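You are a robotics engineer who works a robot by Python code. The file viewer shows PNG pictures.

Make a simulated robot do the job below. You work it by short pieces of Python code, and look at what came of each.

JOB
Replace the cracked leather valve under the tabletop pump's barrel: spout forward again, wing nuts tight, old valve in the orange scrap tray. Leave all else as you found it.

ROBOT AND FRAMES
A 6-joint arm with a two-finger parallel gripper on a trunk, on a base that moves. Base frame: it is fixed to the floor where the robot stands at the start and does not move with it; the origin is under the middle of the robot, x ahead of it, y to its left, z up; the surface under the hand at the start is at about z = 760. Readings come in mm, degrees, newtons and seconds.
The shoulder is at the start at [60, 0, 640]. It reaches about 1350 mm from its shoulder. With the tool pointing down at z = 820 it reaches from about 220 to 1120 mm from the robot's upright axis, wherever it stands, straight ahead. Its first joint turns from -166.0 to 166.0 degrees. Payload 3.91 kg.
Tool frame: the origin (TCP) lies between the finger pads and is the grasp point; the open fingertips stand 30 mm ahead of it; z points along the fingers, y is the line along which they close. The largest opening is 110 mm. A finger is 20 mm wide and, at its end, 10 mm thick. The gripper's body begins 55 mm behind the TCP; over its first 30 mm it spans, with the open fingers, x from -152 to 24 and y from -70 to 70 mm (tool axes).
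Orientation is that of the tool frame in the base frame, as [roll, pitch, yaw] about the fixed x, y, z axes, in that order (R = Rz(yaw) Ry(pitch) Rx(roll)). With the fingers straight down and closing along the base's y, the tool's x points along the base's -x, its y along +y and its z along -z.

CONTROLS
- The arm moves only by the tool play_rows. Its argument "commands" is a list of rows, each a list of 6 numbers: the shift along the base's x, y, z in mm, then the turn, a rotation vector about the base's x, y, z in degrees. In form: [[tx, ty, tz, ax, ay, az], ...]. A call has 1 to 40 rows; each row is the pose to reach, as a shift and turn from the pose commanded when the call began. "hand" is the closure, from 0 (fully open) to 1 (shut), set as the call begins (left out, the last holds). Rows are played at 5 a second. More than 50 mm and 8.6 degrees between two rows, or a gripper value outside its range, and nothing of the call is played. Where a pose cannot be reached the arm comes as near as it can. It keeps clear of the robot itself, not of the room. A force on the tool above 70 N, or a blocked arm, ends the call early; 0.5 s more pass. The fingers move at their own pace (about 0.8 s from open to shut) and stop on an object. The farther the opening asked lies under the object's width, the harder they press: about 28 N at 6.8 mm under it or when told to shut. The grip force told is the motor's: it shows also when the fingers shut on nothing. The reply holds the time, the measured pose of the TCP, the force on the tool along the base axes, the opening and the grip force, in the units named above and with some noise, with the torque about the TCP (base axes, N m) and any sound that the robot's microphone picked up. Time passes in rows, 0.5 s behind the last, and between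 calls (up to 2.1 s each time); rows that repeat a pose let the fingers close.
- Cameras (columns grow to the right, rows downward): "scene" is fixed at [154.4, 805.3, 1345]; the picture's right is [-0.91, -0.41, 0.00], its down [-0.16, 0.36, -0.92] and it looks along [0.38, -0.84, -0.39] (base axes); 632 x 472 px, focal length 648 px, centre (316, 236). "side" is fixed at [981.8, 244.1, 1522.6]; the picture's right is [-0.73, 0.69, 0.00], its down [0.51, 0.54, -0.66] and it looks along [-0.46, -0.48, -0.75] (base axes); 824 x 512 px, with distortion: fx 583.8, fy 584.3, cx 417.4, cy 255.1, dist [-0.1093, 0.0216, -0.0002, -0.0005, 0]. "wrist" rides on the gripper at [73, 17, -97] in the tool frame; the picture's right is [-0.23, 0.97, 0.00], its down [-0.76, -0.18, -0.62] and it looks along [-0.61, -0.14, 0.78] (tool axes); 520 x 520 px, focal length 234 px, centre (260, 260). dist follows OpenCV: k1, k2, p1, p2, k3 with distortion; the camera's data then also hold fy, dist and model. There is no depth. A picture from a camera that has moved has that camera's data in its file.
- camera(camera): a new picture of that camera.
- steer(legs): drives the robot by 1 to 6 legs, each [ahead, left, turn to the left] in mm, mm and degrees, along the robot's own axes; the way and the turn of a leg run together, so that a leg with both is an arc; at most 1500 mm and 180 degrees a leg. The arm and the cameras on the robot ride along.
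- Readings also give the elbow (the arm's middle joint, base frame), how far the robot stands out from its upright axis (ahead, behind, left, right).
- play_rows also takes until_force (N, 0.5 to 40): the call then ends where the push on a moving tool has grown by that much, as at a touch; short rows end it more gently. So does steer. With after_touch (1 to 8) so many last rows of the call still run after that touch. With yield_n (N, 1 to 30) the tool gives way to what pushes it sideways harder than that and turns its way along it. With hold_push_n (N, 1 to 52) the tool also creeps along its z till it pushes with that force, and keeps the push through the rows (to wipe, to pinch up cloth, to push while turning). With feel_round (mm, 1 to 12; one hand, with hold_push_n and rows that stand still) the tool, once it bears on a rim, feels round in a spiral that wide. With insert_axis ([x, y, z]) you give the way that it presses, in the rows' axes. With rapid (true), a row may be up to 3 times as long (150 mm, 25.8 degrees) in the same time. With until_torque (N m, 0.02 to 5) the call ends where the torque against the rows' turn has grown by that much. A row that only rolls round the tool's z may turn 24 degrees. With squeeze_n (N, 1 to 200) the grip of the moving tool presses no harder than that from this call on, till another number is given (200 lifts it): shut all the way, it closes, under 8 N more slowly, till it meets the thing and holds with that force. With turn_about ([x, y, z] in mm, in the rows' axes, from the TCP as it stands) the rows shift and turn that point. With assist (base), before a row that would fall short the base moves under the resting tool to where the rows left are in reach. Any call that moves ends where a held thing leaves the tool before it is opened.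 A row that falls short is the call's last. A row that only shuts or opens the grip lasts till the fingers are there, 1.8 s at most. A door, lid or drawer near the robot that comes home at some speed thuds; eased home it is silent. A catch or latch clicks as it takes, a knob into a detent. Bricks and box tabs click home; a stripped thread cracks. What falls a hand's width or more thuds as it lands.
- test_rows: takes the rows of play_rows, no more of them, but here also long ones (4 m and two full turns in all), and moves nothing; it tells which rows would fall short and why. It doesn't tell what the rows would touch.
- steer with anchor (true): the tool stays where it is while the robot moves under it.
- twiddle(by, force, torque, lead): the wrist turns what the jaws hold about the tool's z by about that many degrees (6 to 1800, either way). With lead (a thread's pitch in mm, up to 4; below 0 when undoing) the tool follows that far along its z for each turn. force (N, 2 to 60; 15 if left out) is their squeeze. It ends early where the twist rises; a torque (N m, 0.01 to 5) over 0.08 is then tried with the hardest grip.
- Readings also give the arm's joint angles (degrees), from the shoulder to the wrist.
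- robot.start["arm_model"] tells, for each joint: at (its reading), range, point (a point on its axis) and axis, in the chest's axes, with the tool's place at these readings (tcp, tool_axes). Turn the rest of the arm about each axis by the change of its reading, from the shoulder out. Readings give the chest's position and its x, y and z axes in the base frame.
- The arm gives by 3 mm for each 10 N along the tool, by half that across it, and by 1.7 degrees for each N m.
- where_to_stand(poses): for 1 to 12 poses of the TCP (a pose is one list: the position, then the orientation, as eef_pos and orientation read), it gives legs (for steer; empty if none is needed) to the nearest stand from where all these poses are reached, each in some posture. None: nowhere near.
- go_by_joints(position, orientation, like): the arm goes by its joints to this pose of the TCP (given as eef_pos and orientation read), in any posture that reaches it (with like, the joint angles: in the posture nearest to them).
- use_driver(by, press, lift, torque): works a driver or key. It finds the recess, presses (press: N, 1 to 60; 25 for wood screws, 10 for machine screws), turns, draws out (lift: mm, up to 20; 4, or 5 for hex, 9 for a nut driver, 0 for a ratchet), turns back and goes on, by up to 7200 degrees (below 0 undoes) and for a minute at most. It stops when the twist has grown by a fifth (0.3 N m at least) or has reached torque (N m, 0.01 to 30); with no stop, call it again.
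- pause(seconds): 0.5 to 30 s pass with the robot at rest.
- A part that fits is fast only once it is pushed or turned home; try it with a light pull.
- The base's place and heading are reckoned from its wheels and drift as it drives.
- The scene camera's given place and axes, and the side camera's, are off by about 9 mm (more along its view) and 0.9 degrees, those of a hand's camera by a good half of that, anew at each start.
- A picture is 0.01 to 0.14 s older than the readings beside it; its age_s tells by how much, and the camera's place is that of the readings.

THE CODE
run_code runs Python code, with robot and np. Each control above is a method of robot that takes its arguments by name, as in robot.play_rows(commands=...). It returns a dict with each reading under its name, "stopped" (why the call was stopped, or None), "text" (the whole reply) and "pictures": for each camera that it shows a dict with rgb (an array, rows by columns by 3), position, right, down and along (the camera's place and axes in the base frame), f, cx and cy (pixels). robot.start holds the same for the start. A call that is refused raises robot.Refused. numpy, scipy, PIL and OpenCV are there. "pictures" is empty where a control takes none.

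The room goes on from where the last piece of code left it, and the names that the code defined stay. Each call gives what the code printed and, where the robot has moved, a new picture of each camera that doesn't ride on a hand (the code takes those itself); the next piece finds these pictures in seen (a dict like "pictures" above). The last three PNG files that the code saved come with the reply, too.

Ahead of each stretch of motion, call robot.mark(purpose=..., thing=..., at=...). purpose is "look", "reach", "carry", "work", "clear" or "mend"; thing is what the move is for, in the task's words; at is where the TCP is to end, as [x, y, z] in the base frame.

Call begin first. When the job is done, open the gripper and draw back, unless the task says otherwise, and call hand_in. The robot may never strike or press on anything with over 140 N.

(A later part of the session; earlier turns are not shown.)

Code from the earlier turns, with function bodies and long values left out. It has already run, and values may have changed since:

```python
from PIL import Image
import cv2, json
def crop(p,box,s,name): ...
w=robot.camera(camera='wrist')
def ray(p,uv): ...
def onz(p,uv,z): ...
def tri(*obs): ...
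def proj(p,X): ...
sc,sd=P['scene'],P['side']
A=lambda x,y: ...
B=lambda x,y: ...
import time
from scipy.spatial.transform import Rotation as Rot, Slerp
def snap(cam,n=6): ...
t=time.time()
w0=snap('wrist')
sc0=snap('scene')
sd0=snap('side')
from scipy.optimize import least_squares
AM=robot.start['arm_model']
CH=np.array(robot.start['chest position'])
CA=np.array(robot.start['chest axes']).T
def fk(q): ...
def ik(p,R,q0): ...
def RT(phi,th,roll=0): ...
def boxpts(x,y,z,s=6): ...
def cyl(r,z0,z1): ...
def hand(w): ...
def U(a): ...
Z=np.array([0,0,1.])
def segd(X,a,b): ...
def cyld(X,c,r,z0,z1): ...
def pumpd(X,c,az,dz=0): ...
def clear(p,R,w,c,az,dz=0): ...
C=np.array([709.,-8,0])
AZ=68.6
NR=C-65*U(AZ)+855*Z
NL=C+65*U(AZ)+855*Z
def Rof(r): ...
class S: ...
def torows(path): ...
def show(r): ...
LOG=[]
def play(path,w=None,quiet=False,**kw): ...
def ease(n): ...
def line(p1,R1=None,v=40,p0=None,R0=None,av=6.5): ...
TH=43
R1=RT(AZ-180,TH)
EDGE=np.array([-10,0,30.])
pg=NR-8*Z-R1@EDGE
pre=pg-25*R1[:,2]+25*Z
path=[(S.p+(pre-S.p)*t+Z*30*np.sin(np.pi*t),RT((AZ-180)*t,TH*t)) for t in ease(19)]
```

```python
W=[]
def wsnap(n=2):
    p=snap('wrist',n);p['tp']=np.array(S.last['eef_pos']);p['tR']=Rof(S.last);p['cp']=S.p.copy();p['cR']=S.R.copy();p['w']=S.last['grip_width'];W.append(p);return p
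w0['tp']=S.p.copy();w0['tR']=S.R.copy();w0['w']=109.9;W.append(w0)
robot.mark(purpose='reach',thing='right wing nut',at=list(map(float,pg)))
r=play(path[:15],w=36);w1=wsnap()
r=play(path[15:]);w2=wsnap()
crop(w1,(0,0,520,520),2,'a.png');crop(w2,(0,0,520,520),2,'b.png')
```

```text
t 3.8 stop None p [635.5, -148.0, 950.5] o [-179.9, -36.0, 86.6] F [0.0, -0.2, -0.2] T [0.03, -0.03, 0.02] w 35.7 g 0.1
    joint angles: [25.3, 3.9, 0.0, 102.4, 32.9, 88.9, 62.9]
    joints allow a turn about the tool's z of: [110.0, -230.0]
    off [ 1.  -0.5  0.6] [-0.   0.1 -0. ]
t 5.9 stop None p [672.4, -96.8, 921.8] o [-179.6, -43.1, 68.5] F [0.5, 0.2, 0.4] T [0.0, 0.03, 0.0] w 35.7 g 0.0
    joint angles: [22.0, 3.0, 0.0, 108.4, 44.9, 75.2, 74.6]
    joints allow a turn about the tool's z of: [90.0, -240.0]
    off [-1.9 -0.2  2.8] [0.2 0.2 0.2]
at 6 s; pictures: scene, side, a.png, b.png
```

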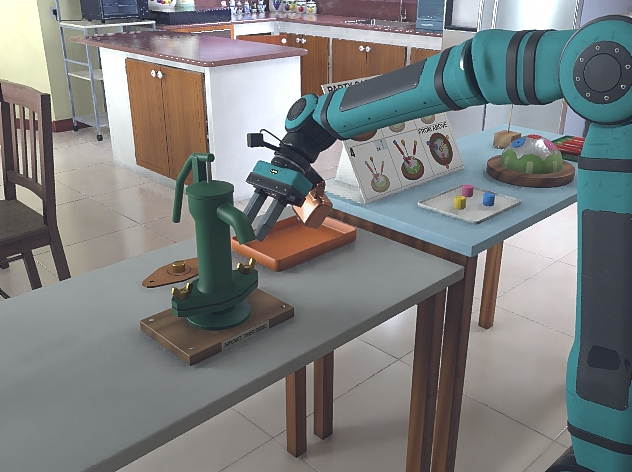

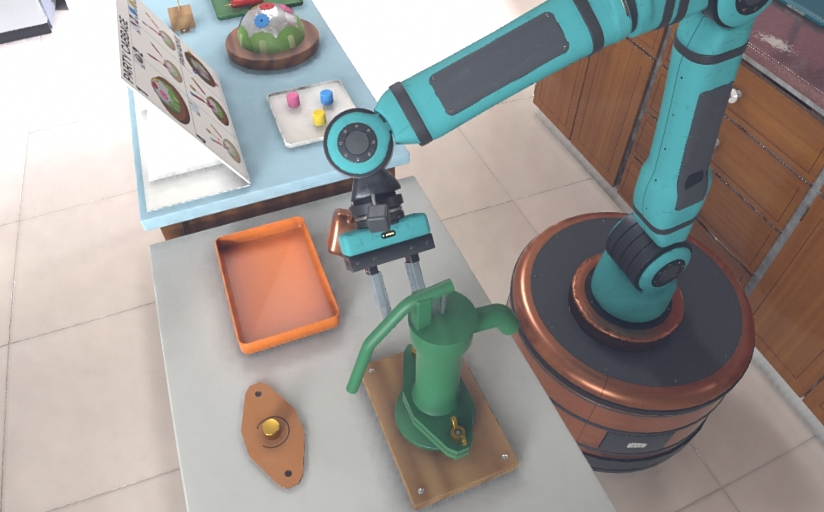

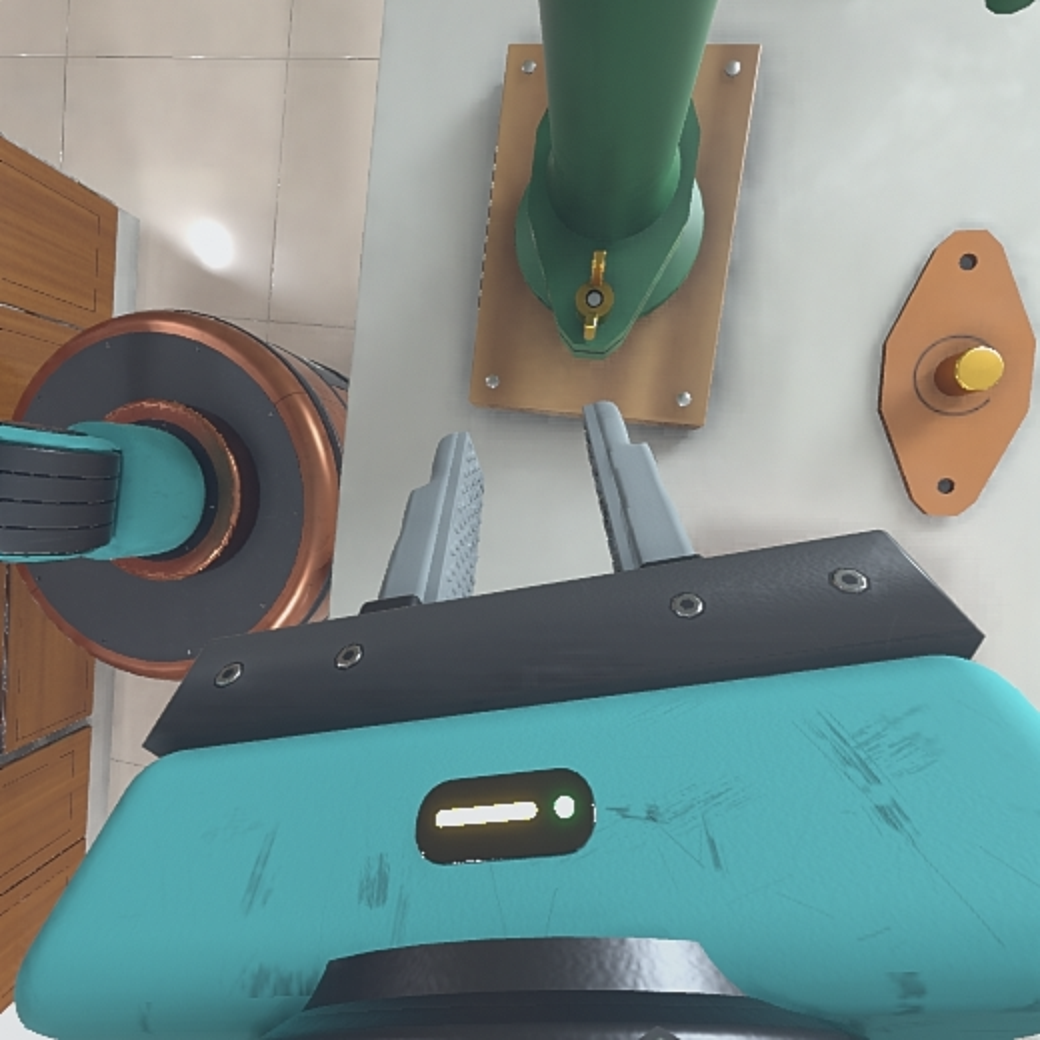

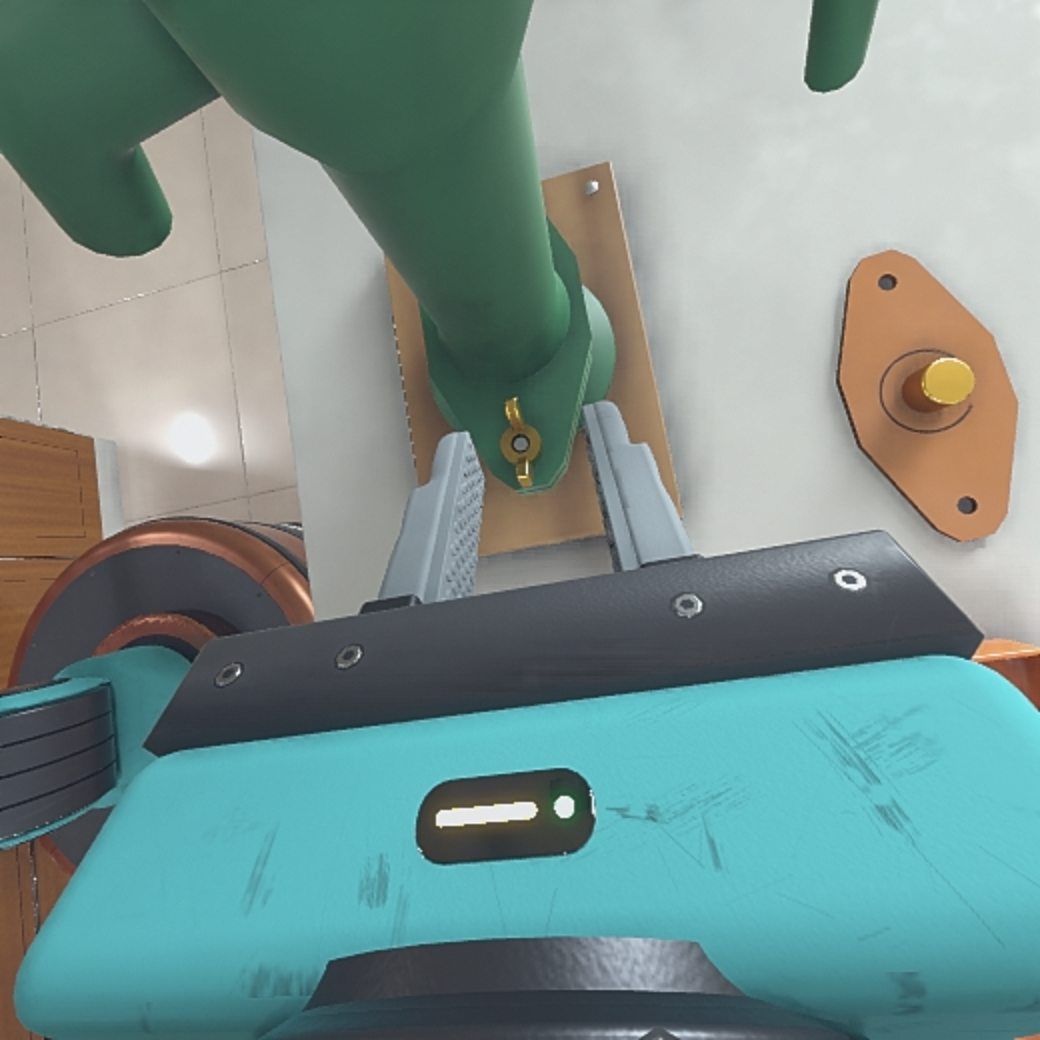

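```python
from PIL import ImageDraw
for p in W:
    Rc=np.c_[p['right'],p['down'],p['along']]
    print(p['tR'].T@(p['position']-p['tp']),Rot.from_matrix(p['tR'].T@Rc).as_rotvec(degrees=True).round(2).tolist())
def sheet(items,name,h=10,s=9,cols=6):
    n=len(items);sz=2*h*s;im=Image.new('RGB',(cols*sz,((n+cols-1)//cols)*sz))
    for i,(p,uv,lab) in enumerate(items):
        x0,y0=int(round(uv[0]))-h,int(round(uv[1]))-h
        c=Image.fromarray(p['rgb']).crop((x0,y0,x0+2*h,y0+2*h)).resize((sz,sz),Image.BICUBIC);d=ImageDraw.Draw(c)
        x,y=(uv[0]-x0)*s,(uv[1]-y0)*s
        d.line([x-5,y,x+5,y],fill='red');d.line([x,y-5,x,y+5],fill='red');d.text((2,2),lab,fill='blue');d.rectangle([0,0,sz-1,sz-1],outline='white')
        im.paste(c,((i%cols)*sz,(i//cols)*sz))
    im.save(name)
def blob(p,uv,fn,h=5,fr=0.45):
    for it in range(2):
        x0,y0=int(uv[0])-h,int(uv[1])-h
        a=fn(p['rgb'][y0:y0+2*h+1,x0:x0+2*h+1].astype(float))
        bg=np.median(np.r_[a[0],a[-1],a[:,0],a[:,-1]]);a=(a-bg)/(a.max()-bg);m=np.clip((a-fr+.2)/.4,0,1)
        yy,xx=np.mgrid[:2*h+1,:2*h+1];m=m*(np.hypot(xx-h,yy-h)<=h+.3)
        uv=(x0+.5+(m*xx).sum()/m.sum(),y0+.5+(m*yy).sum()/m.sum())
    return uv
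grey=lambda a:(a[...,2]-a[...,0])/(a.sum(-1)+30);dark=lambda a:-a[...,0]
V={'sc':sc0,'sd':sd0,'w0':w0,'w1':w1,'w2':w2}
H=lambda x,y:(x/2,y/2)
OB={}
def ob(n,v,uv,fn=None,h=5):
    OB[n,v]=tuple(uv) if fn is None else blob(V[v],uv,fn,h)
ob('s1','sc',A(125,761),grey,4);ob('s1','sd',B(365,922),grey);ob('s1','w1',H(733,68),grey,6);ob('s1','w2',H(591,187),grey)
ob('s2','sc',A(288,874),grey,4);ob('s2','sd',B(699,787),grey);ob('s2','w1',H(529,67),grey)
ob('s3','sc',A(650,706),grey,4);ob('s3','w1',H(492,382),grey);ob('s3','w0',H(988,420),grey)
ob('s4','sd',B(167,442),grey);ob('s4','w1',H(684,399),grey)
ob('h1','sc',A(128,606),dark,4);ob('h1','sd',(288.3,473.5),dark);ob('h1','w1',H(968,261),dark,7);ob('h1','w2',H(887,283),dark,7)
ob('h2','sd',(258,394),dark);ob('h2','w1',H(945,486),dark,7);ob('h2','w2',H(967,505),dark,7)
ob('knob','sc',(160+169/9,245+168/9));ob('knob','sd',(271,427));ob('knob','w1',H(980,368));ob('knob','w2',H(948,381))
ob('nR','sc',(160+777/9,245+194/9));ob('nR','w1',H(594,299),grey,6);ob('nR','w2',H(520,443),grey,6)
ob('nL','sc',(160+200/9,245+413/9));ob('nL','sd',(390+612/9,380+469/9))
ob('tc','sc',(464,267));ob('tc','sd',(414,177));ob('tc','w0',H(510,163))
ob('yel','sc',(460.3,198.5));ob('yel','sd',(319,114.5));ob('yel','w0',H(214,378))
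ob('blu','sc',(489,194));ob('blu','sd',(326.5,94));ob('blu','w0',H(78,312))
ob('pnk','sc',(468,186.5));ob('pnk','sd',(292.7,96.5));ob('pnk','w0',H(98,411))
ob('b1','sc',A(82,765));ob('b1','sd',B(340,988));ob('b1','w1',H(760,45));ob('b1','w2',H(610,162))
ob('b2','sc',A(282,910));ob('b2','sd',B(755,818));ob('b2','w1',H(509,44))
ob('he','sc',A(224,365));ob('he','sd',B(88,520));ob('he','w2',H(830,72))
sheet([(V[v],uv,n+' '+v) for (n,v),uv in OB.items()][:24],'a.png')
sheet([(V[v],uv,n+' '+v) for (n,v),uv in OB.items()][24:],'b.png',h=15,s=6)
crop(w2,(180,180,360,310),6,'c.png')
```

```text
[ 73.2  17.4 -98.2] [-27.46, -34.68, 98.82]
[ 73.2  16.9 -96.7] [-27.57, -34.56, 98.76]
[ 74.8  16.6 -97. ] [-27.45, -34.61, 98.66]
at 6 s; pictures: a.png, b.png, c.png
```

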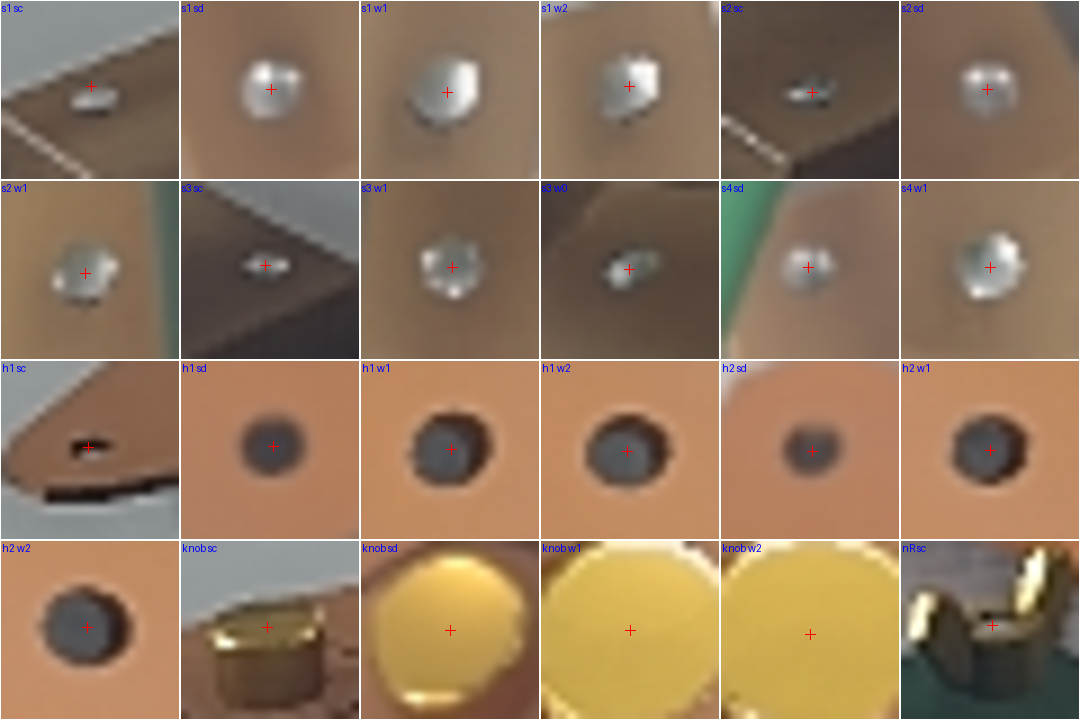

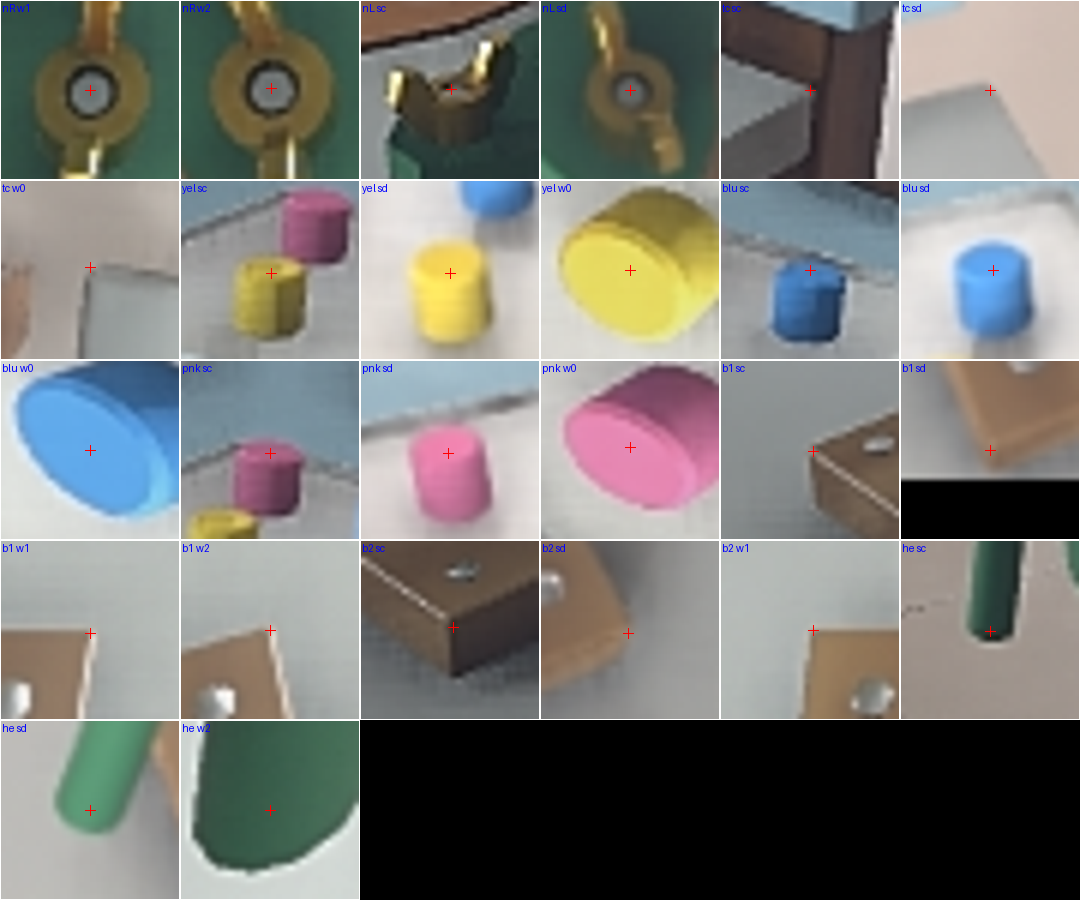

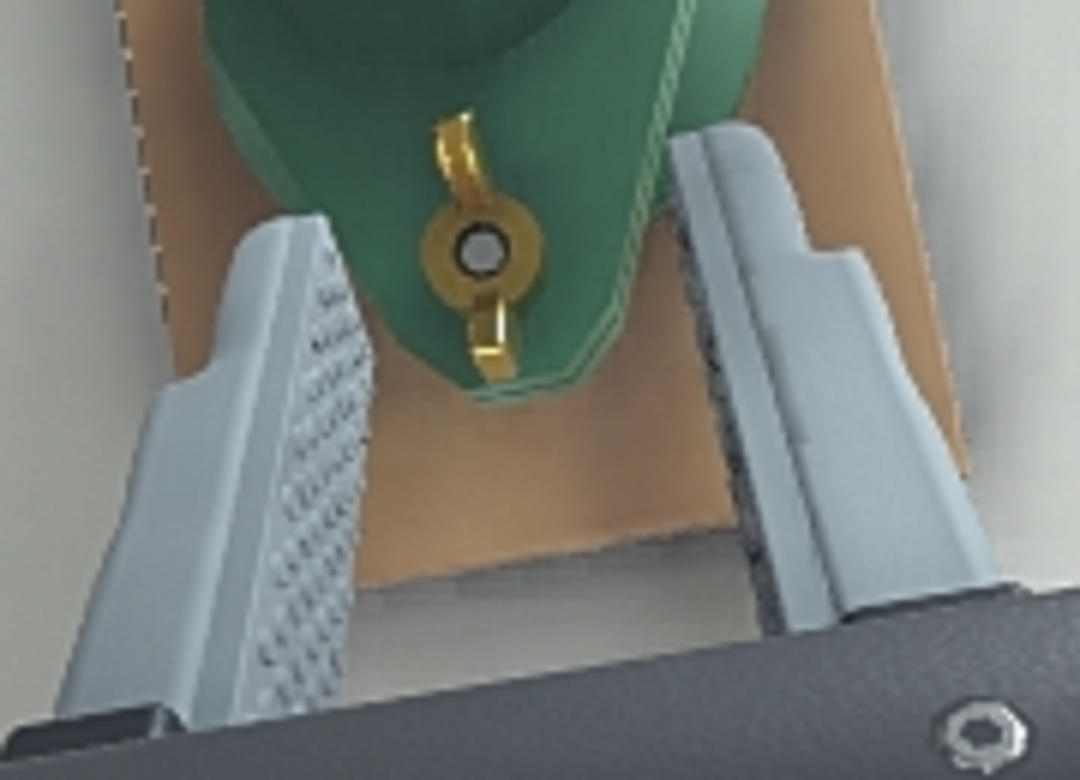

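```python
def adj(k,dx,dy,s): OB[k]=(OB[k][0]+dx/s,OB[k][1]+dy/s)
adj(('s1','sc'),3,9,9);adj(('tc','sd'),-2,-7,6);adj(('tc','w0'),0,-3,6);adj(('yel','sc'),-2,-5,6);adj(('yel','sd'),-1,-8,6);adj(('yel','w0'),-7,13,6)
adj(('blu','sc'),0,2,6);adj(('blu','sd'),-1,-4,6);adj(('blu','w0'),-4,0,6);adj(('pnk','sc'),-1,0,6);adj(('pnk','sd'),0,-4,6);adj(('pnk','w0'),-4,7,6)
adj(('b2','sc'),-3,-5,6);adj(('b1','w1'),4,-4,6);adj(('b1','w2'),3,-2,6);adj(('b2','w1'),-2,0,6)
for k in [('he','w2')]: OB.pop(k)
FT=[((10,-17.85,30),(233.7,215.8)),((-10,-17.85,30),(242.5,237.5)),((10,17.85,30),(291.3,203.)),((10,-55,30),H(360,455)),((-10,-55,30),H(385,497)),((10,55,30),H(704,379)),((-10,55,30),H(704,435))]
TC0=np.array([73.,17,-97]);RC0=Rot.from_rotvec([-27.49,-34.62,98.75],degrees=True).as_matrix()
def camR(p): 
    u,s,vt=np.linalg.svd(np.c_[p['right'],p['down'],p['along']]);return u@vt
def mk(p,pos,R):
    q=dict(p);q['position']=pos;q['right'],q['down'],q['along']=R.T;return q
def corr(p,d):
    R=camR(p);return mk(p,p['position']+R@d[:3],R@Rot.from_rotvec(d[3:6],degrees=True).as_matrix())
toolcam=mk(w0,TC0,RC0)
print([ (proj(toolcam,X)-uv).round(1).tolist() for X,uv in FT])
def bundle(verbose=True):
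    global CAL,PT,VC
    names=sorted({n for n,v in OB});ws=[v for v in V if v[0]=='w']
    x0=np.r_[np.zeros(18+6*len(ws)),np.concatenate([tri(*[(V[v],uv) for (m,v),uv in OB.items() if m==n])[0] for n in names])]
    def un(x):
        cams={}
        for v in V:
            if v[0]=='w': i=ws.index(v);cams[v]=corr(corr(V[v],x[12:18]),x[18+6*i:24+6*i])
            else: cams[v]=corr(V[v],x[:6] if v[:2]=='sc' else x[6:12])
        return cams,dict(zip(names,x[18+6*len(ws):].reshape(-1,3)))
    def f(x):
        cams,X=un(x);tc=corr(toolcam,x[12:18])
        r=[(proj(cams[v],X[n])-uv)/(.35 if n[0] in 'shnk' else .8) for (n,v),uv in OB.items()]
        r+=[(proj(tc,Xf)-uv)/.8 for Xf,uv in FT]
        r+=[x[:12]/np.tile([5,5,9,.55,.55,.55],2),x[12:18]/[3,3,5,.35,.35,.35],x[18:18+6*len(ws)]/np.tile([.6,.6,.6,.1,.1,.1],len(ws))]
        r+=[np.array([X['s1'][2]-X['s2'][2],X['s1'][2]-X['s3'][2],X['s4'][2]-X['s2'][2],X['h1'][2]-X['h2'][2],X['nL'][2]-X['nR'][2]])/.4]
        return np.concatenate(r)
    s=least_squares(f,x0,loss='soft_l1');VC,PT=un(s.x);CAL={'scene':s.x[:6],'side':s.x[6:12],'wrist':s.x[12:18]}
    sg=np.sqrt(np.diag(np.linalg.inv(s.jac.T@s.jac)))
    if verbose:
        print('cost',s.cost,len(s.fun)-len(s.x));print({k:v.round(2).tolist() for k,v in CAL.items()},sg[12:18]);print(s.x[18:18+6*len(ws)].reshape(-1,6))
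        for i,n in enumerate(names): print(n,PT[n],sg[18+6*len(ws)+3*i:][:3],{v:(proj(VC[v],PT[n])-uv).round(1).tolist() for (m,v),uv in OB.items() if m==n})
        print([(proj(corr(toolcam,CAL['wrist']),X)-uv).round(1).tolist() for X,uv in FT])
bundle()
d=PT['nL']-PT['nR'];print(np.linalg.norm(d),np.degrees(np.arctan2(d[1],d[0])));d=PT['h1']-PT['h2'];print(np.linalg.norm(d),np.degrees(np.arctan2(d[1],d[0])))
print(np.mean([PT['s%d'%i] for i in (1,2,3,4)],0),(PT['nL']+PT['nR'])/2)
```

```text
[[-6.0, 2.7], [-5.4, 7.3], [-5.5, 3.2], [-8.5, 3.0], [-7.6, 6.5], [-1.1, 2.8], [-1.3, 5.2]]
cost 22.11286434546252 69
{'scene': [1.59, 2.85, -13.87, -0.51, 0.01, -0.16], 'side': [0.86, 2.66, -0.75, 0.19, 0.61, -0.54], 'wrist': [-3.6, 3.15, -6.55, -0.18, 0.11, 0.22]} [0.5 0.6 0.7 0.2 0.1 0.2]
[[ 0.1  0.   0.1 -0.   0.  -0. ]
 [-0.3 -0.3 -0.6  0.1 -0.  -0. ]
 [ 0.5  0.5  0.4 -0.1  0.   0.1]]
b1 [809.5  75.4 777.8] [1.5 1.9 2. ] {'sc': [-0.9, -0.0], 'sd': [0.3, -0.3], 'w1': [0.0, 0.5], 'w2': [-0.0, -0.3]}
b2 [671.7 128.8 777.7] [1.4 2.1 2. ] {'sc': [-0.4, 0.3], 'sd': [0.4, -0.8], 'w1': [0.5, 0.1]}
blu [ 370.1 -668.8  828.1] [1.6 3.6 3.3] {'sc': [-0.1, 0.3], 'sd': [-0.1, -0.5], 'w0': [0.1, -0.1]}
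h1 [899.4 -73.2 763. ] [1.8 1.3 2.1] {'sc': [0.1, 0.1], 'sd': [0.2, 0.2], 'w1': [0.1, -0.0], 'w2': [0.1, 0.1]}
h2 [ 862.2 -199.5  762.9] [1.6 1.  2.1] {'sd': [0.2, -0.0], 'w1': [0.2, 0.0], 'w2': [-0.1, 0.0]}
he [803.7 -39.4 918.6] [1.4 1.4 1.6] {'sc': [-0.3, 0.2], 'sd': [-0.0, -0.2]}
knob [ 880.5 -136.1  779.5] [1.7 1.1 2. ] {'sc': [-0.4, -0.5], 'sd': [-0.1, -0.0], 'w1': [-0.2, 0.2], 'w2': [-0.1, -0.1]}
nL [725.2  61.4 847.9] [1.2 1.7 1.6] {'sc': [0.4, 0.1], 'sd': [-0.1, 0.3]}
nR [676.7 -60.4 847.7] [0.7 0.9 1.6] {'sc': [0.2, -0.2], 'w1': [-0.0, -0.2], 'w2': [0.1, 0.1]}
pnk [ 428.5 -710.   826.8] [1.8 3.7 3.1] {'sc': [0.1, 0.0], 'sd': [0.1, 0.1], 'w0': [-0.0, 0.1]}
s1 [790.9  66.5 780.3] [1.3 1.7 1.8] {'sc': [0.1, 0.3], 'sd': [-0.1, 0.1], 'w1': [-0.1, -0.1], 'w2': [0.1, 0.1]}
s2 [679.5 109.7 780.1] [1.2 1.9 1.8] {'sc': [-0.0, -0.1], 'sd': [-0.1, -0.0], 'w1': [-0.1, -0.1]}
s3 [610.8 -66.5 780.2] [0.8 1.  1.8] {'sc': [-0.1, -0.1], 'w1': [-0.0, 0.0], 'w0': [0.0, -0.1]}
s4 [ 721.9 -109.5  780.2] [0.9 0.9 1.8] {'sd': [-0.1, 0.1], 'w1': [-0.1, 0.0]}
tc [ 362.5 -402.   757.9] [1.3 1.5 2.5] {'sc': [0.4, 0.2], 'sd': [0.1, -0.1], 'w0': [0.1, 0.2]}
yel [ 427.1 -618.6  828. ] [1.6 2.7 2.8] {'sc': [0.2, 0.1], 'sd': [0.1, -0.0], 'w0': [0.0, 0.1]}
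[[0.5, -1.1], [0.3, 2.7], [-1.5, -0.4], [0.1, -1.0], [-0.1, 1.8], [0.0, -0.4], [-0.3, 0.8]]
131.13641253230068 68.28185011200796
131.62660624102128 73.57977322924296
[700.8   0.1 780.2] [700.9   0.5 847.8]
at 6 s; pictures: none, as the robot has not moved
```

```python
AZ=68.6;C=np.array([700.8,0.4,0]);NR=PT['nR'].copy();NL=PT['nL'].copy()
def onplane(p,uv,X0,n):
    o,d=ray(p,uv);return o+d*((X0-o)@n)/(d@n)
def rect(p,O,ex,ey,hx,hy,s=10,grid=10,mark=[]):
    xs=(np.arange(int(2*hx*s))+.5)/s-hx;ys=hy-(np.arange(int(2*hy*s))+.5)/s
    X=O+xs[None,:,None]*ex+ys[:,None,None]*ey
    uv=proj(p,X.reshape(-1,3)).reshape(2,len(ys),len(xs)).astype(np.float32)-.5
    im=Image.fromarray(cv2.remap(p['rgb'],uv[0],uv[1],cv2.INTER_CUBIC));d=ImageDraw.Draw(im,'RGBA')
    if grid:
        for g in np.arange(-(hx//grid)*grid,hx+.1,grid): d.line([(g+hx)*s,0,(g+hx)*s,2*hy*s],fill=(255,0,0,110) if g==0 else (255,255,255,55));d.text(((g+hx)*s+2,0),str(int(g)))
        for g in np.arange(-(hy//grid)*grid,hy+.1,grid): d.line([0,(hy-g)*s,2*hx*s,(hy-g)*s],fill=(255,0,0,110) if g==0 else (255,255,255,55));d.text((0,(hy-g)*s),str(int(g)))
    for m in mark:
        x,y=((m-O)@ex+hx)*s,(hy-(m-O)@ey)*s;d.ellipse([x-3,y-3,x+3,y+3],outline=(0,255,255,255))
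    return im
def tile(ims,name,cols=None):
    cols=cols or len(ims);w=max(i.width for i in ims);h=max(i.height for i in ims)
    o=Image.new('RGB',(w*cols,h*((len(ims)+cols-1)//cols)))
    for k,i in enumerate(ims): o.paste(i,((k%cols)*w,(k//cols)*h))
    o.save(name)
def bright(p,g=.6):
    q=dict(p);q['rgb']=(255*(p['rgb']/255.)**g).astype(np.uint8);return q
tile([rect(bright(VC['sc']),NR,-U(AZ),Z,30,30,9,5),rect(bright(VC['sc']),NL,-U(AZ),Z,30,30,9,5),rect(VC['w2'],NR,U(AZ-90),U(AZ),30,30,9,5),rect(VC['w2'],NR+10*Z,U(AZ-90),U(AZ),30,30,9,5)],'a.png',2)
a9=lambda x,y:(160+x/9,245+y/9);b9=lambda x,y:(390+x/9,380+y/9)
print('flange corners',tri((VC['sc'],a9(155,527)),(VC['sd'],b9(707,606))),tri((VC['sc'],a9(110,503)),(VC['sd'],b9(606,643))))
X=tri((VC['sc'],a9(155,527)),(VC['sd'],b9(707,606)))[0]
for y in (527,576,592,645): print(onplane(VC['sc'],a9(155+(y-527)*.07,y),X,U(125)))
tile([rect(bright(VC['sc']),C+930*Z,U(214),Z,110,150,3.5,10)],'b.png')
```

```text
flange corners (array([724.3,  80.1, 834.1]), [0.5, 0.5]) (array([738. ,  74.2, 833. ]), [0.2, 0.2])
[723.9  79.8 834.3]
[724.1  80.  824.4]
[724.2  80.  821.1]
[724.4  80.1 810.2]
at 6 s; pictures: a.png, b.png
```

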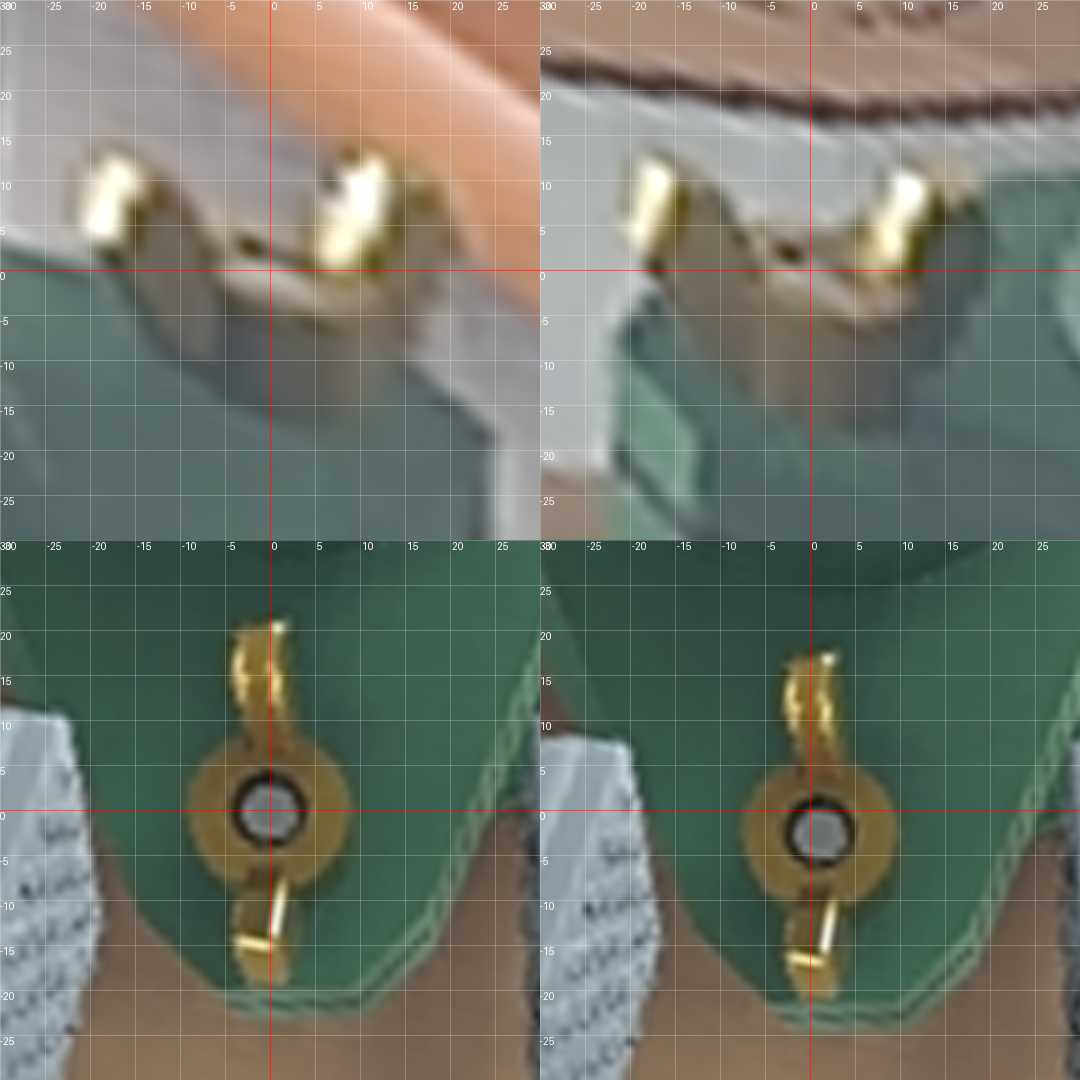

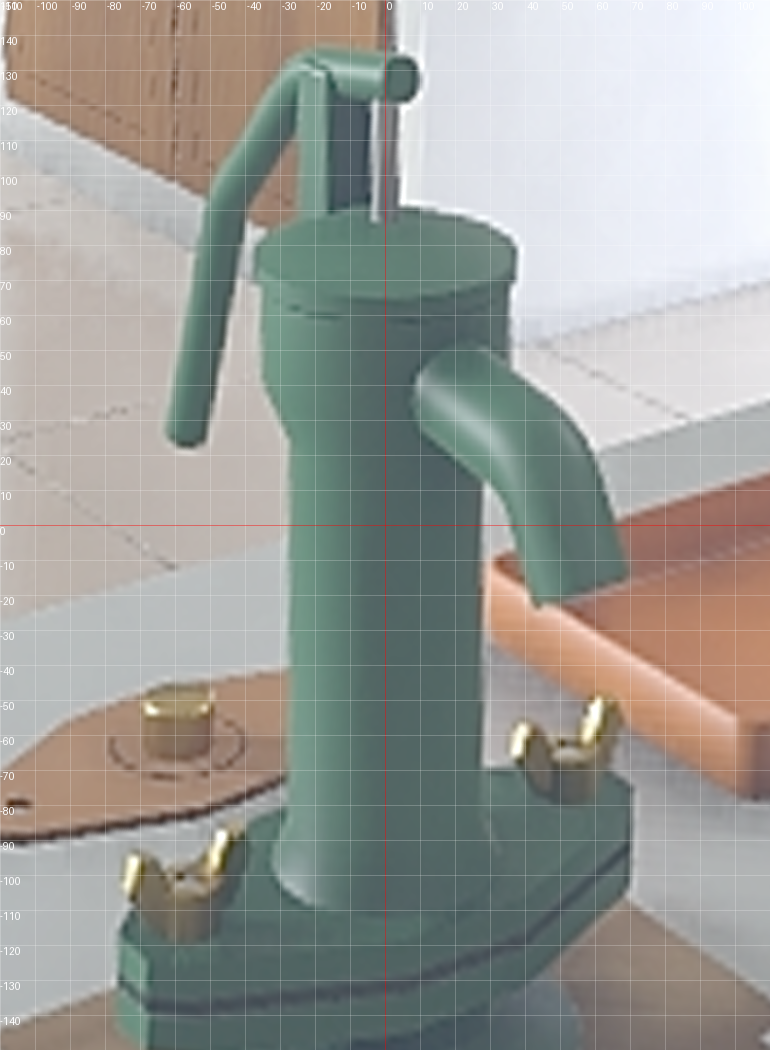

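```python
OFF=np.array([-1.,-0.2,2.2])
def at(N,phi,z,th=None,rho=0,t=0):
    R=RT(phi,TH if th is None else th)
    return np.array([N[0],N[1],z])+rho*U(phi)+t*U(phi+90)-R@EDGE-OFF,R
def wc(n=2):
    p=corr(wsnap(n),CAL['wrist']);Rt=camR(W[-1])@RC0.T;p['ctp']=W[-1]['position']-Rt@TC0;p['ctR']=Rt
    print('   cam-derived off',p['ctp']-S.p,Rot.from_matrix(Rt@S.R.T).as_rotvec(degrees=True),'edge at',p['ctp']+Rt@EDGE);return p
aR=AZ-180;aL=AZ
p1,R1=at(NR,aR,838.5)
robot.mark(purpose='reach',thing='right wing nut',at=list(map(float,p1)))
r=play(line(p1,R1,v=10),until_force=6)
w3=wc();s3=corr(snap('scene',2),CAL['scene'])
print(onz(w3,blob(w3,proj(w3,NR),grey,7),NR[2]))
tile([rect(w3,NR,U(AZ-90),U(AZ),40,40,7,5),rect(bright(s3),NR,-U(AZ),Z,40,40,7,5)],'a.png')
```

```text
t 8.9 stop None p [671.0, -72.6, 867.2] o [-179.6, -43.1, 68.5] F [0.1, -0.3, 0.5] T [0.0, 0.0, 0.0] w 35.7 g 0.1
    joint angles: [19.9, 3.8, 0.0, 113.4, 46.6, 69.7, 71.7]
    joints allow a turn about the tool's z of: [100.0, -240.0]
    off [-1.9 -0.1  2.1] [0.2 0.2 0.2]
   cam-derived off [-2.9  2.3  2.4] [0.2 0.2 0.2] edge at [674.6 -57.8 838.8]
[675.6 -59.1 847.7]
at 9 s; pictures: scene, side, a.png
```

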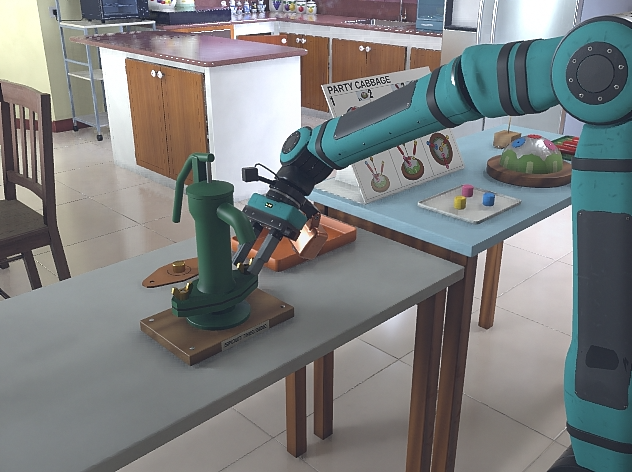

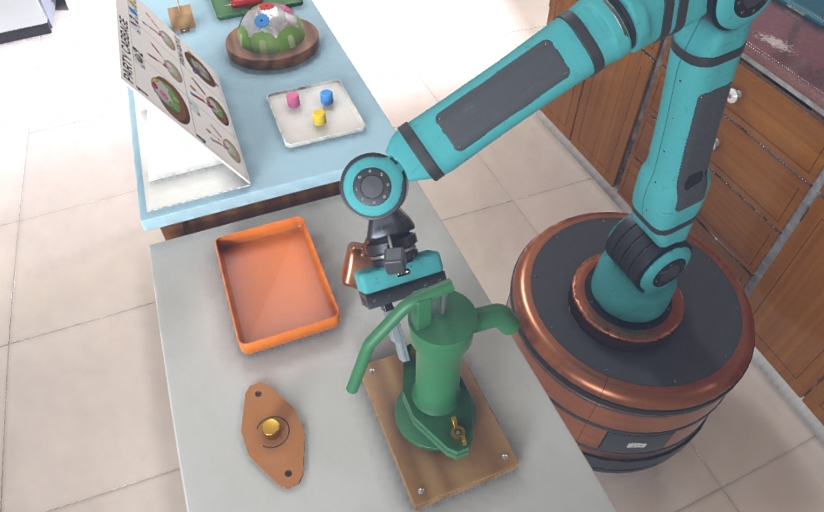

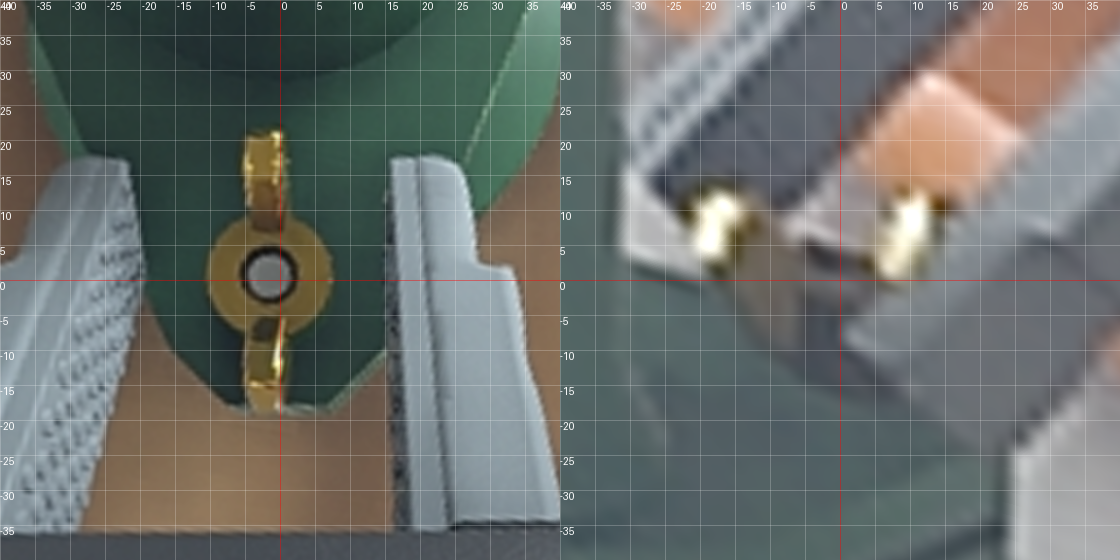

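```python
def eefcam(p):
    Rc=camR(p);return mk(p,p['tp']+Rc@RC0.T@TC0,Rc)
for i in range(4): V['w%d'%i]=eefcam(W[i])
ob('nR','w3',proj(w3,NR),grey,7)
for n,fn in [('h1',dark),('h2',dark),('s1',grey)]:
    ob(n,'w3',proj(w3,PT[n]),fn,8)
sheet([(V[v],uv,n+' '+v) for (n,v),uv in OB.items() if v=='w3'],'b.png')
bundle()
def wc(n=2): return corr(eefcam(wsnap(n)),CAL['wrist'])
w3=corr(V['w3'],CAL['wrist']);print(onz(w3,OB['nR','w3'],PT['nR'][2]))
NR=PT['nR'].copy();NL=PT['nL'].copy()
OFF=np.array([-1.9,-0.1,2.2])
p1,R1=at(NR,aR,838.,rho=-.5)
r=play([(p1,R1)]*5,w=0)
```

```text
Traceback (most recent call last):
  File "code11", line 7, in <module>
    ob(n,'w3',proj(w3,PT[n]),fn,8)
    ~~^^^^^^^^^^^^^^^^^^^^^^^^^^^^
  File "code7", line 28, in ob
    OB[n,v]=tuple(uv) if fn is None else blob(V[v],uv,fn,h)
                                         ~~~~^^^^^^^^^^^^^^
  File "code7", line 19, in blob
    bg=np.median(np.r_[a[0],a[-1],a[:,0],a[:,-1]]);a=(a-bg)/(a.max()-bg);m=np.clip((a-fr+.2)/.4,0,1)
                                  ~^^^^^
IndexError: index 0 is out of bounds for axis 1 with size 0
at 9 s; pictures: none, as the robot has not moved
```

```python
for n in ['h1','h2','s1']: OB.pop((n,'w3'),None)
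ob('s1','w3',proj(w3,PT['s1']),grey,7)
sheet([(V[v],uv,n+' '+v) for (n,v),uv in OB.items() if v=='w3'],'b.png')
bundle()
def wc(n=2): return corr(eefcam(wsnap(n)),CAL['wrist'])
w3=corr(V['w3'],CAL['wrist']);print(onz(w3,OB['nR','w3'],PT['nR'][2]))
assert np.linalg.norm(PT['nR']-NR)<2.5
NR=PT['nR'].copy();NL=PT['nL'].copy()
OFF=np.array([-1.9,-0.1,2.2])
p1,R1=at(NR,aR,838.,rho=-.5)
r=play([(p1,R1)]*3,w=0)
```

```text
cost 19.94624401415249 73
{'scene': [2.12, 3.23, -11.65, -0.51, 0.01, -0.14], 'side': [0.36, 1.98, 0.93, 0.15, 0.61, -0.52], 'wrist': [-3.6, 3.07, -6.51, -0.2, 0.1, 0.23]} [0.5 0.6 0.7 0.2 0.1 0.2]
[[ 0.1  0.   0.  -0.   0.  -0. ]
 [-0.1 -0.1 -0.1  0.  -0.   0. ]
 [ 0.3  0.2  0.1 -0.   0.   0. ]
 [-0.  -0.  -0.1  0.   0.   0. ]]
b1 [809.2  74.3 777.3] [1.2 1.6 1.8] {'sc': [-0.9, -0.0], 'sd': [0.2, -0.3], 'w1': [0.1, 0.5], 'w2': [-0.1, -0.3]}
b2 [671.5 127.8 777.1] [1.3 1.8 1.8] {'sc': [-0.4, 0.3], 'sd': [0.4, -0.9], 'w1': [0.5, 0.1]}
blu [ 370.3 -668.6  827.4] [1.5 3.5 3.2] {'sc': [-0.1, 0.3], 'sd': [-0.1, -0.5], 'w0': [0.1, -0.1]}
h1 [899.1 -74.2 762.4] [1.4 1.  1.8] {'sc': [0.2, 0.1], 'sd': [0.2, 0.2], 'w1': [0.0, -0.0], 'w2': [0.1, 0.1]}
h2 [ 861.9 -200.4  762.4] [1.3 0.9 1.8] {'sd': [0.1, -0.0], 'w1': [0.1, -0.0], 'w2': [-0.0, 0.0]}
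he [803.4 -40.4 917.9] [1.1 1.2 1.5] {'sc': [-0.3, 0.2], 'sd': [-0.0, -0.2]}
knob [ 880.1 -137.   779. ] [1.4 0.9 1.8] {'sc': [-0.4, -0.6], 'sd': [-0.1, -0.0], 'w1': [-0.2, 0.1], 'w2': [-0.1, -0.1]}
nL [725.   60.4 847.3] [1.  1.4 1.4] {'sc': [0.4, 0.1], 'sd': [-0.1, 0.3]}
nR [676.6 -61.3 847.1] [0.5 0.7 1.4] {'sc': [0.2, -0.2], 'w1': [0.1, -0.1], 'w2': [0.0, 0.0], 'w3': [-0.0, 0.0]}
pnk [ 428.6 -709.7  826.1] [1.8 3.6 3. ] {'sc': [0.1, 0.0], 'sd': [0.1, 0.2], 'w0': [-0.1, 0.2]}
s1 [790.7  65.5 779.7] [1.  1.4 1.5] {'sc': [0.1, 0.3], 'sd': [-0.0, 0.1], 'w1': [-0.1, -0.1], 'w2': [0.1, 0.1], 'w3': [0.1, -0.0]}
s2 [679.4 108.7 779.6] [1.  1.5 1.5] {'sc': [-0.1, -0.1], 'sd': [-0.1, -0.1], 'w1': [-0.1, -0.1]}
s3 [610.7 -67.3 779.6] [0.7 0.8 1.5] {'sc': [-0.1, -0.1], 'w1': [0.0, 0.0], 'w0': [0.0, -0.1]}
s4 [ 721.7 -110.3  779.6] [0.7 0.7 1.6] {'sd': [-0.1, 0.1], 'w1': [-0.1, 0.0]}
tc [ 362.7 -402.2  757.4] [1.3 1.4 2.4] {'sc': [0.3, 0.2], 'sd': [0.1, -0.1], 'w0': [0.1, 0.2]}
yel [ 427.2 -618.5  827.3] [1.6 2.7 2.8] {'sc': [0.1, 0.1], 'sd': [0.1, -0.0], 'w0': [-0.0, 0.2]}
[[0.5, -1.1], [0.3, 2.7], [-1.5, -0.4], [0.1, -1.0], [-0.1, 1.8], [0.1, -0.4], [-0.3, 0.8]]
[676.6 -61.5 847.1]
t 9.6 stop None p [671.9, -71.4, 866.3] o [-179.5, -43.1, 68.5] F [1.9, 0.6, 0.9] T [0.02, -0.04, 0.0] w 16.8 g 27.8
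    mean force: [1.42, 0.29, 0.64]
    joint angles: [19.9, 3.9, 0.0, 113.3, 46.7, 69.8, 71.7]
    joints allow a turn about the tool's z of: [100.0, -240.0]
    off [-1.9  1.6  1.7] [0.2 0.3 0.2]
at 10 s; pictures: scene, side, b.png
```

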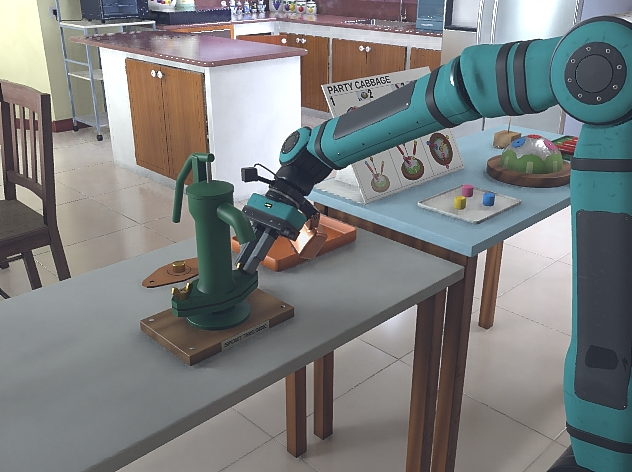

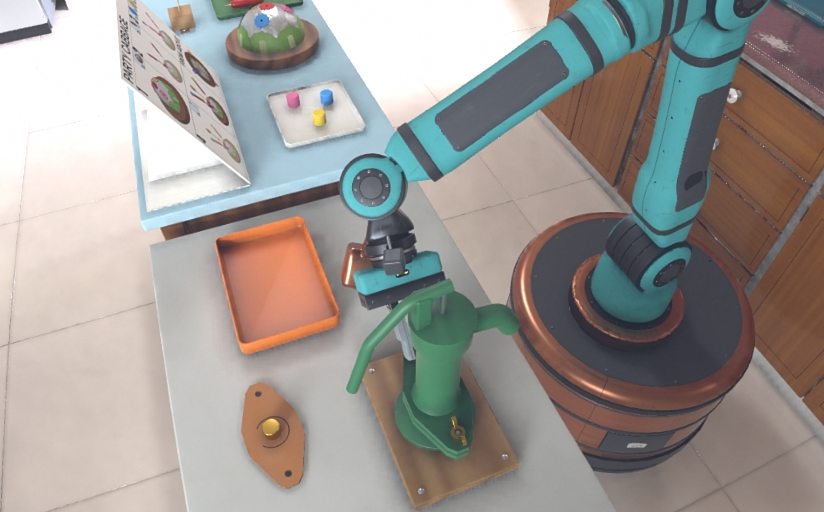

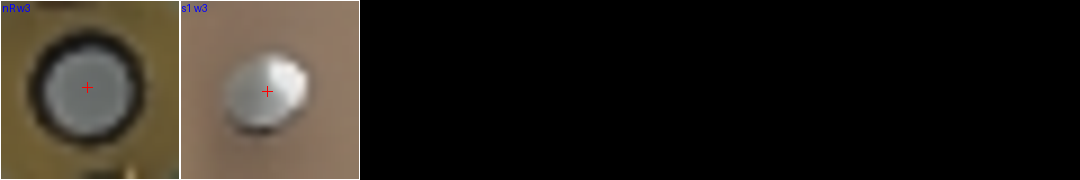

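```python
C=np.array([700.7,-0.6,0]);OFF=np.array([-2.0,0.6,2.2])
def axT(r,N):
    F=np.array(r.get('mean force',r['contact_force']));T=np.array(r['wrist_torque'])+np.cross((S.p+OFF-N)/1000,F)
    print('   torque about stud',T.round(2).tolist())
print([clear(at(NR,aR+s,838)[0]+OFF,RT(aR+s,TH),30,C,AZ,-8) for s in (0,30,40,45)])
robot.mark(purpose='work',thing='right wing nut',at=list(map(float,at(NR,aR+40,838)[0])))
r=play([at(NR,aR+s,838,rho=-.5) for s in (4,8,12)],until_torque=1.0);axT(r,NR);wa=wc()
if not r['stopped']:
    r=play([at(NR,aR+s,838+s/200,rho=-.5) for s in (18,24,30,36,42)],until_torque=1.0);axT(r,NR)
wb=wc()
tile([rect(p,NR,U(AZ-90),U(AZ),40,40,7,5) for p in (wa,wb)],'a.png');crop(wb,(0,0,520,520),2,'b.png')
```

```text
[[(24, 'fing', 'barrel'), (26, 'cam', 'barrel'), (38, 'cop', 'table')], [(14, 'fing', 'barrel'), (18, 'cam', 'barrel'), (38, 'cop', 'table')], [(10, 'fing', 'barrel'), (11, 'cam', 'barrel'), (38, 'cop', 'table')], [(8, 'cam', 'barrel'), (9, 'fing', 'barrel'), (38, 'cop', 'table')]]
t 10.8 stop None p [674.0, -73.5, 867.2] o [-179.5, -42.9, 80.2] F [-1.2, 3.7, 1.3] T [0.02, -0.07, -0.04] w 16.8 g 27.4
    joint angles: [19.6, 6.8, 0.0, 109.8, 43.3, 77.5, 64.5]
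    joints allow a turn about the tool's z of: [100.0, -230.0]
    off [-2.5  0.9  2.6] [-0.   0.4 -0.1]
   torque about stud [-0.07, -0.09, -0.06]
t 12.2 stop None p [680.9, -72.7, 867.1] o [-179.4, -43.0, 110.2] F [-3.2, 5.1, 0.6] T [0.14, 0.12, -0.05] w 16.8 g 27.8
    joint angles: [16.9, 13.2, 0.0, 101.5, 32.7, 94.2, 46.5]
    joints allow a turn about the tool's z of: [120.0, -210.0]
    off [-2.1  1.1  2.3] [-0.2  0.4  0. ]
   torque about stud [0.03, 0.05, -0.07]
at 12 s; pictures: scene, side, a.png, b.png
```

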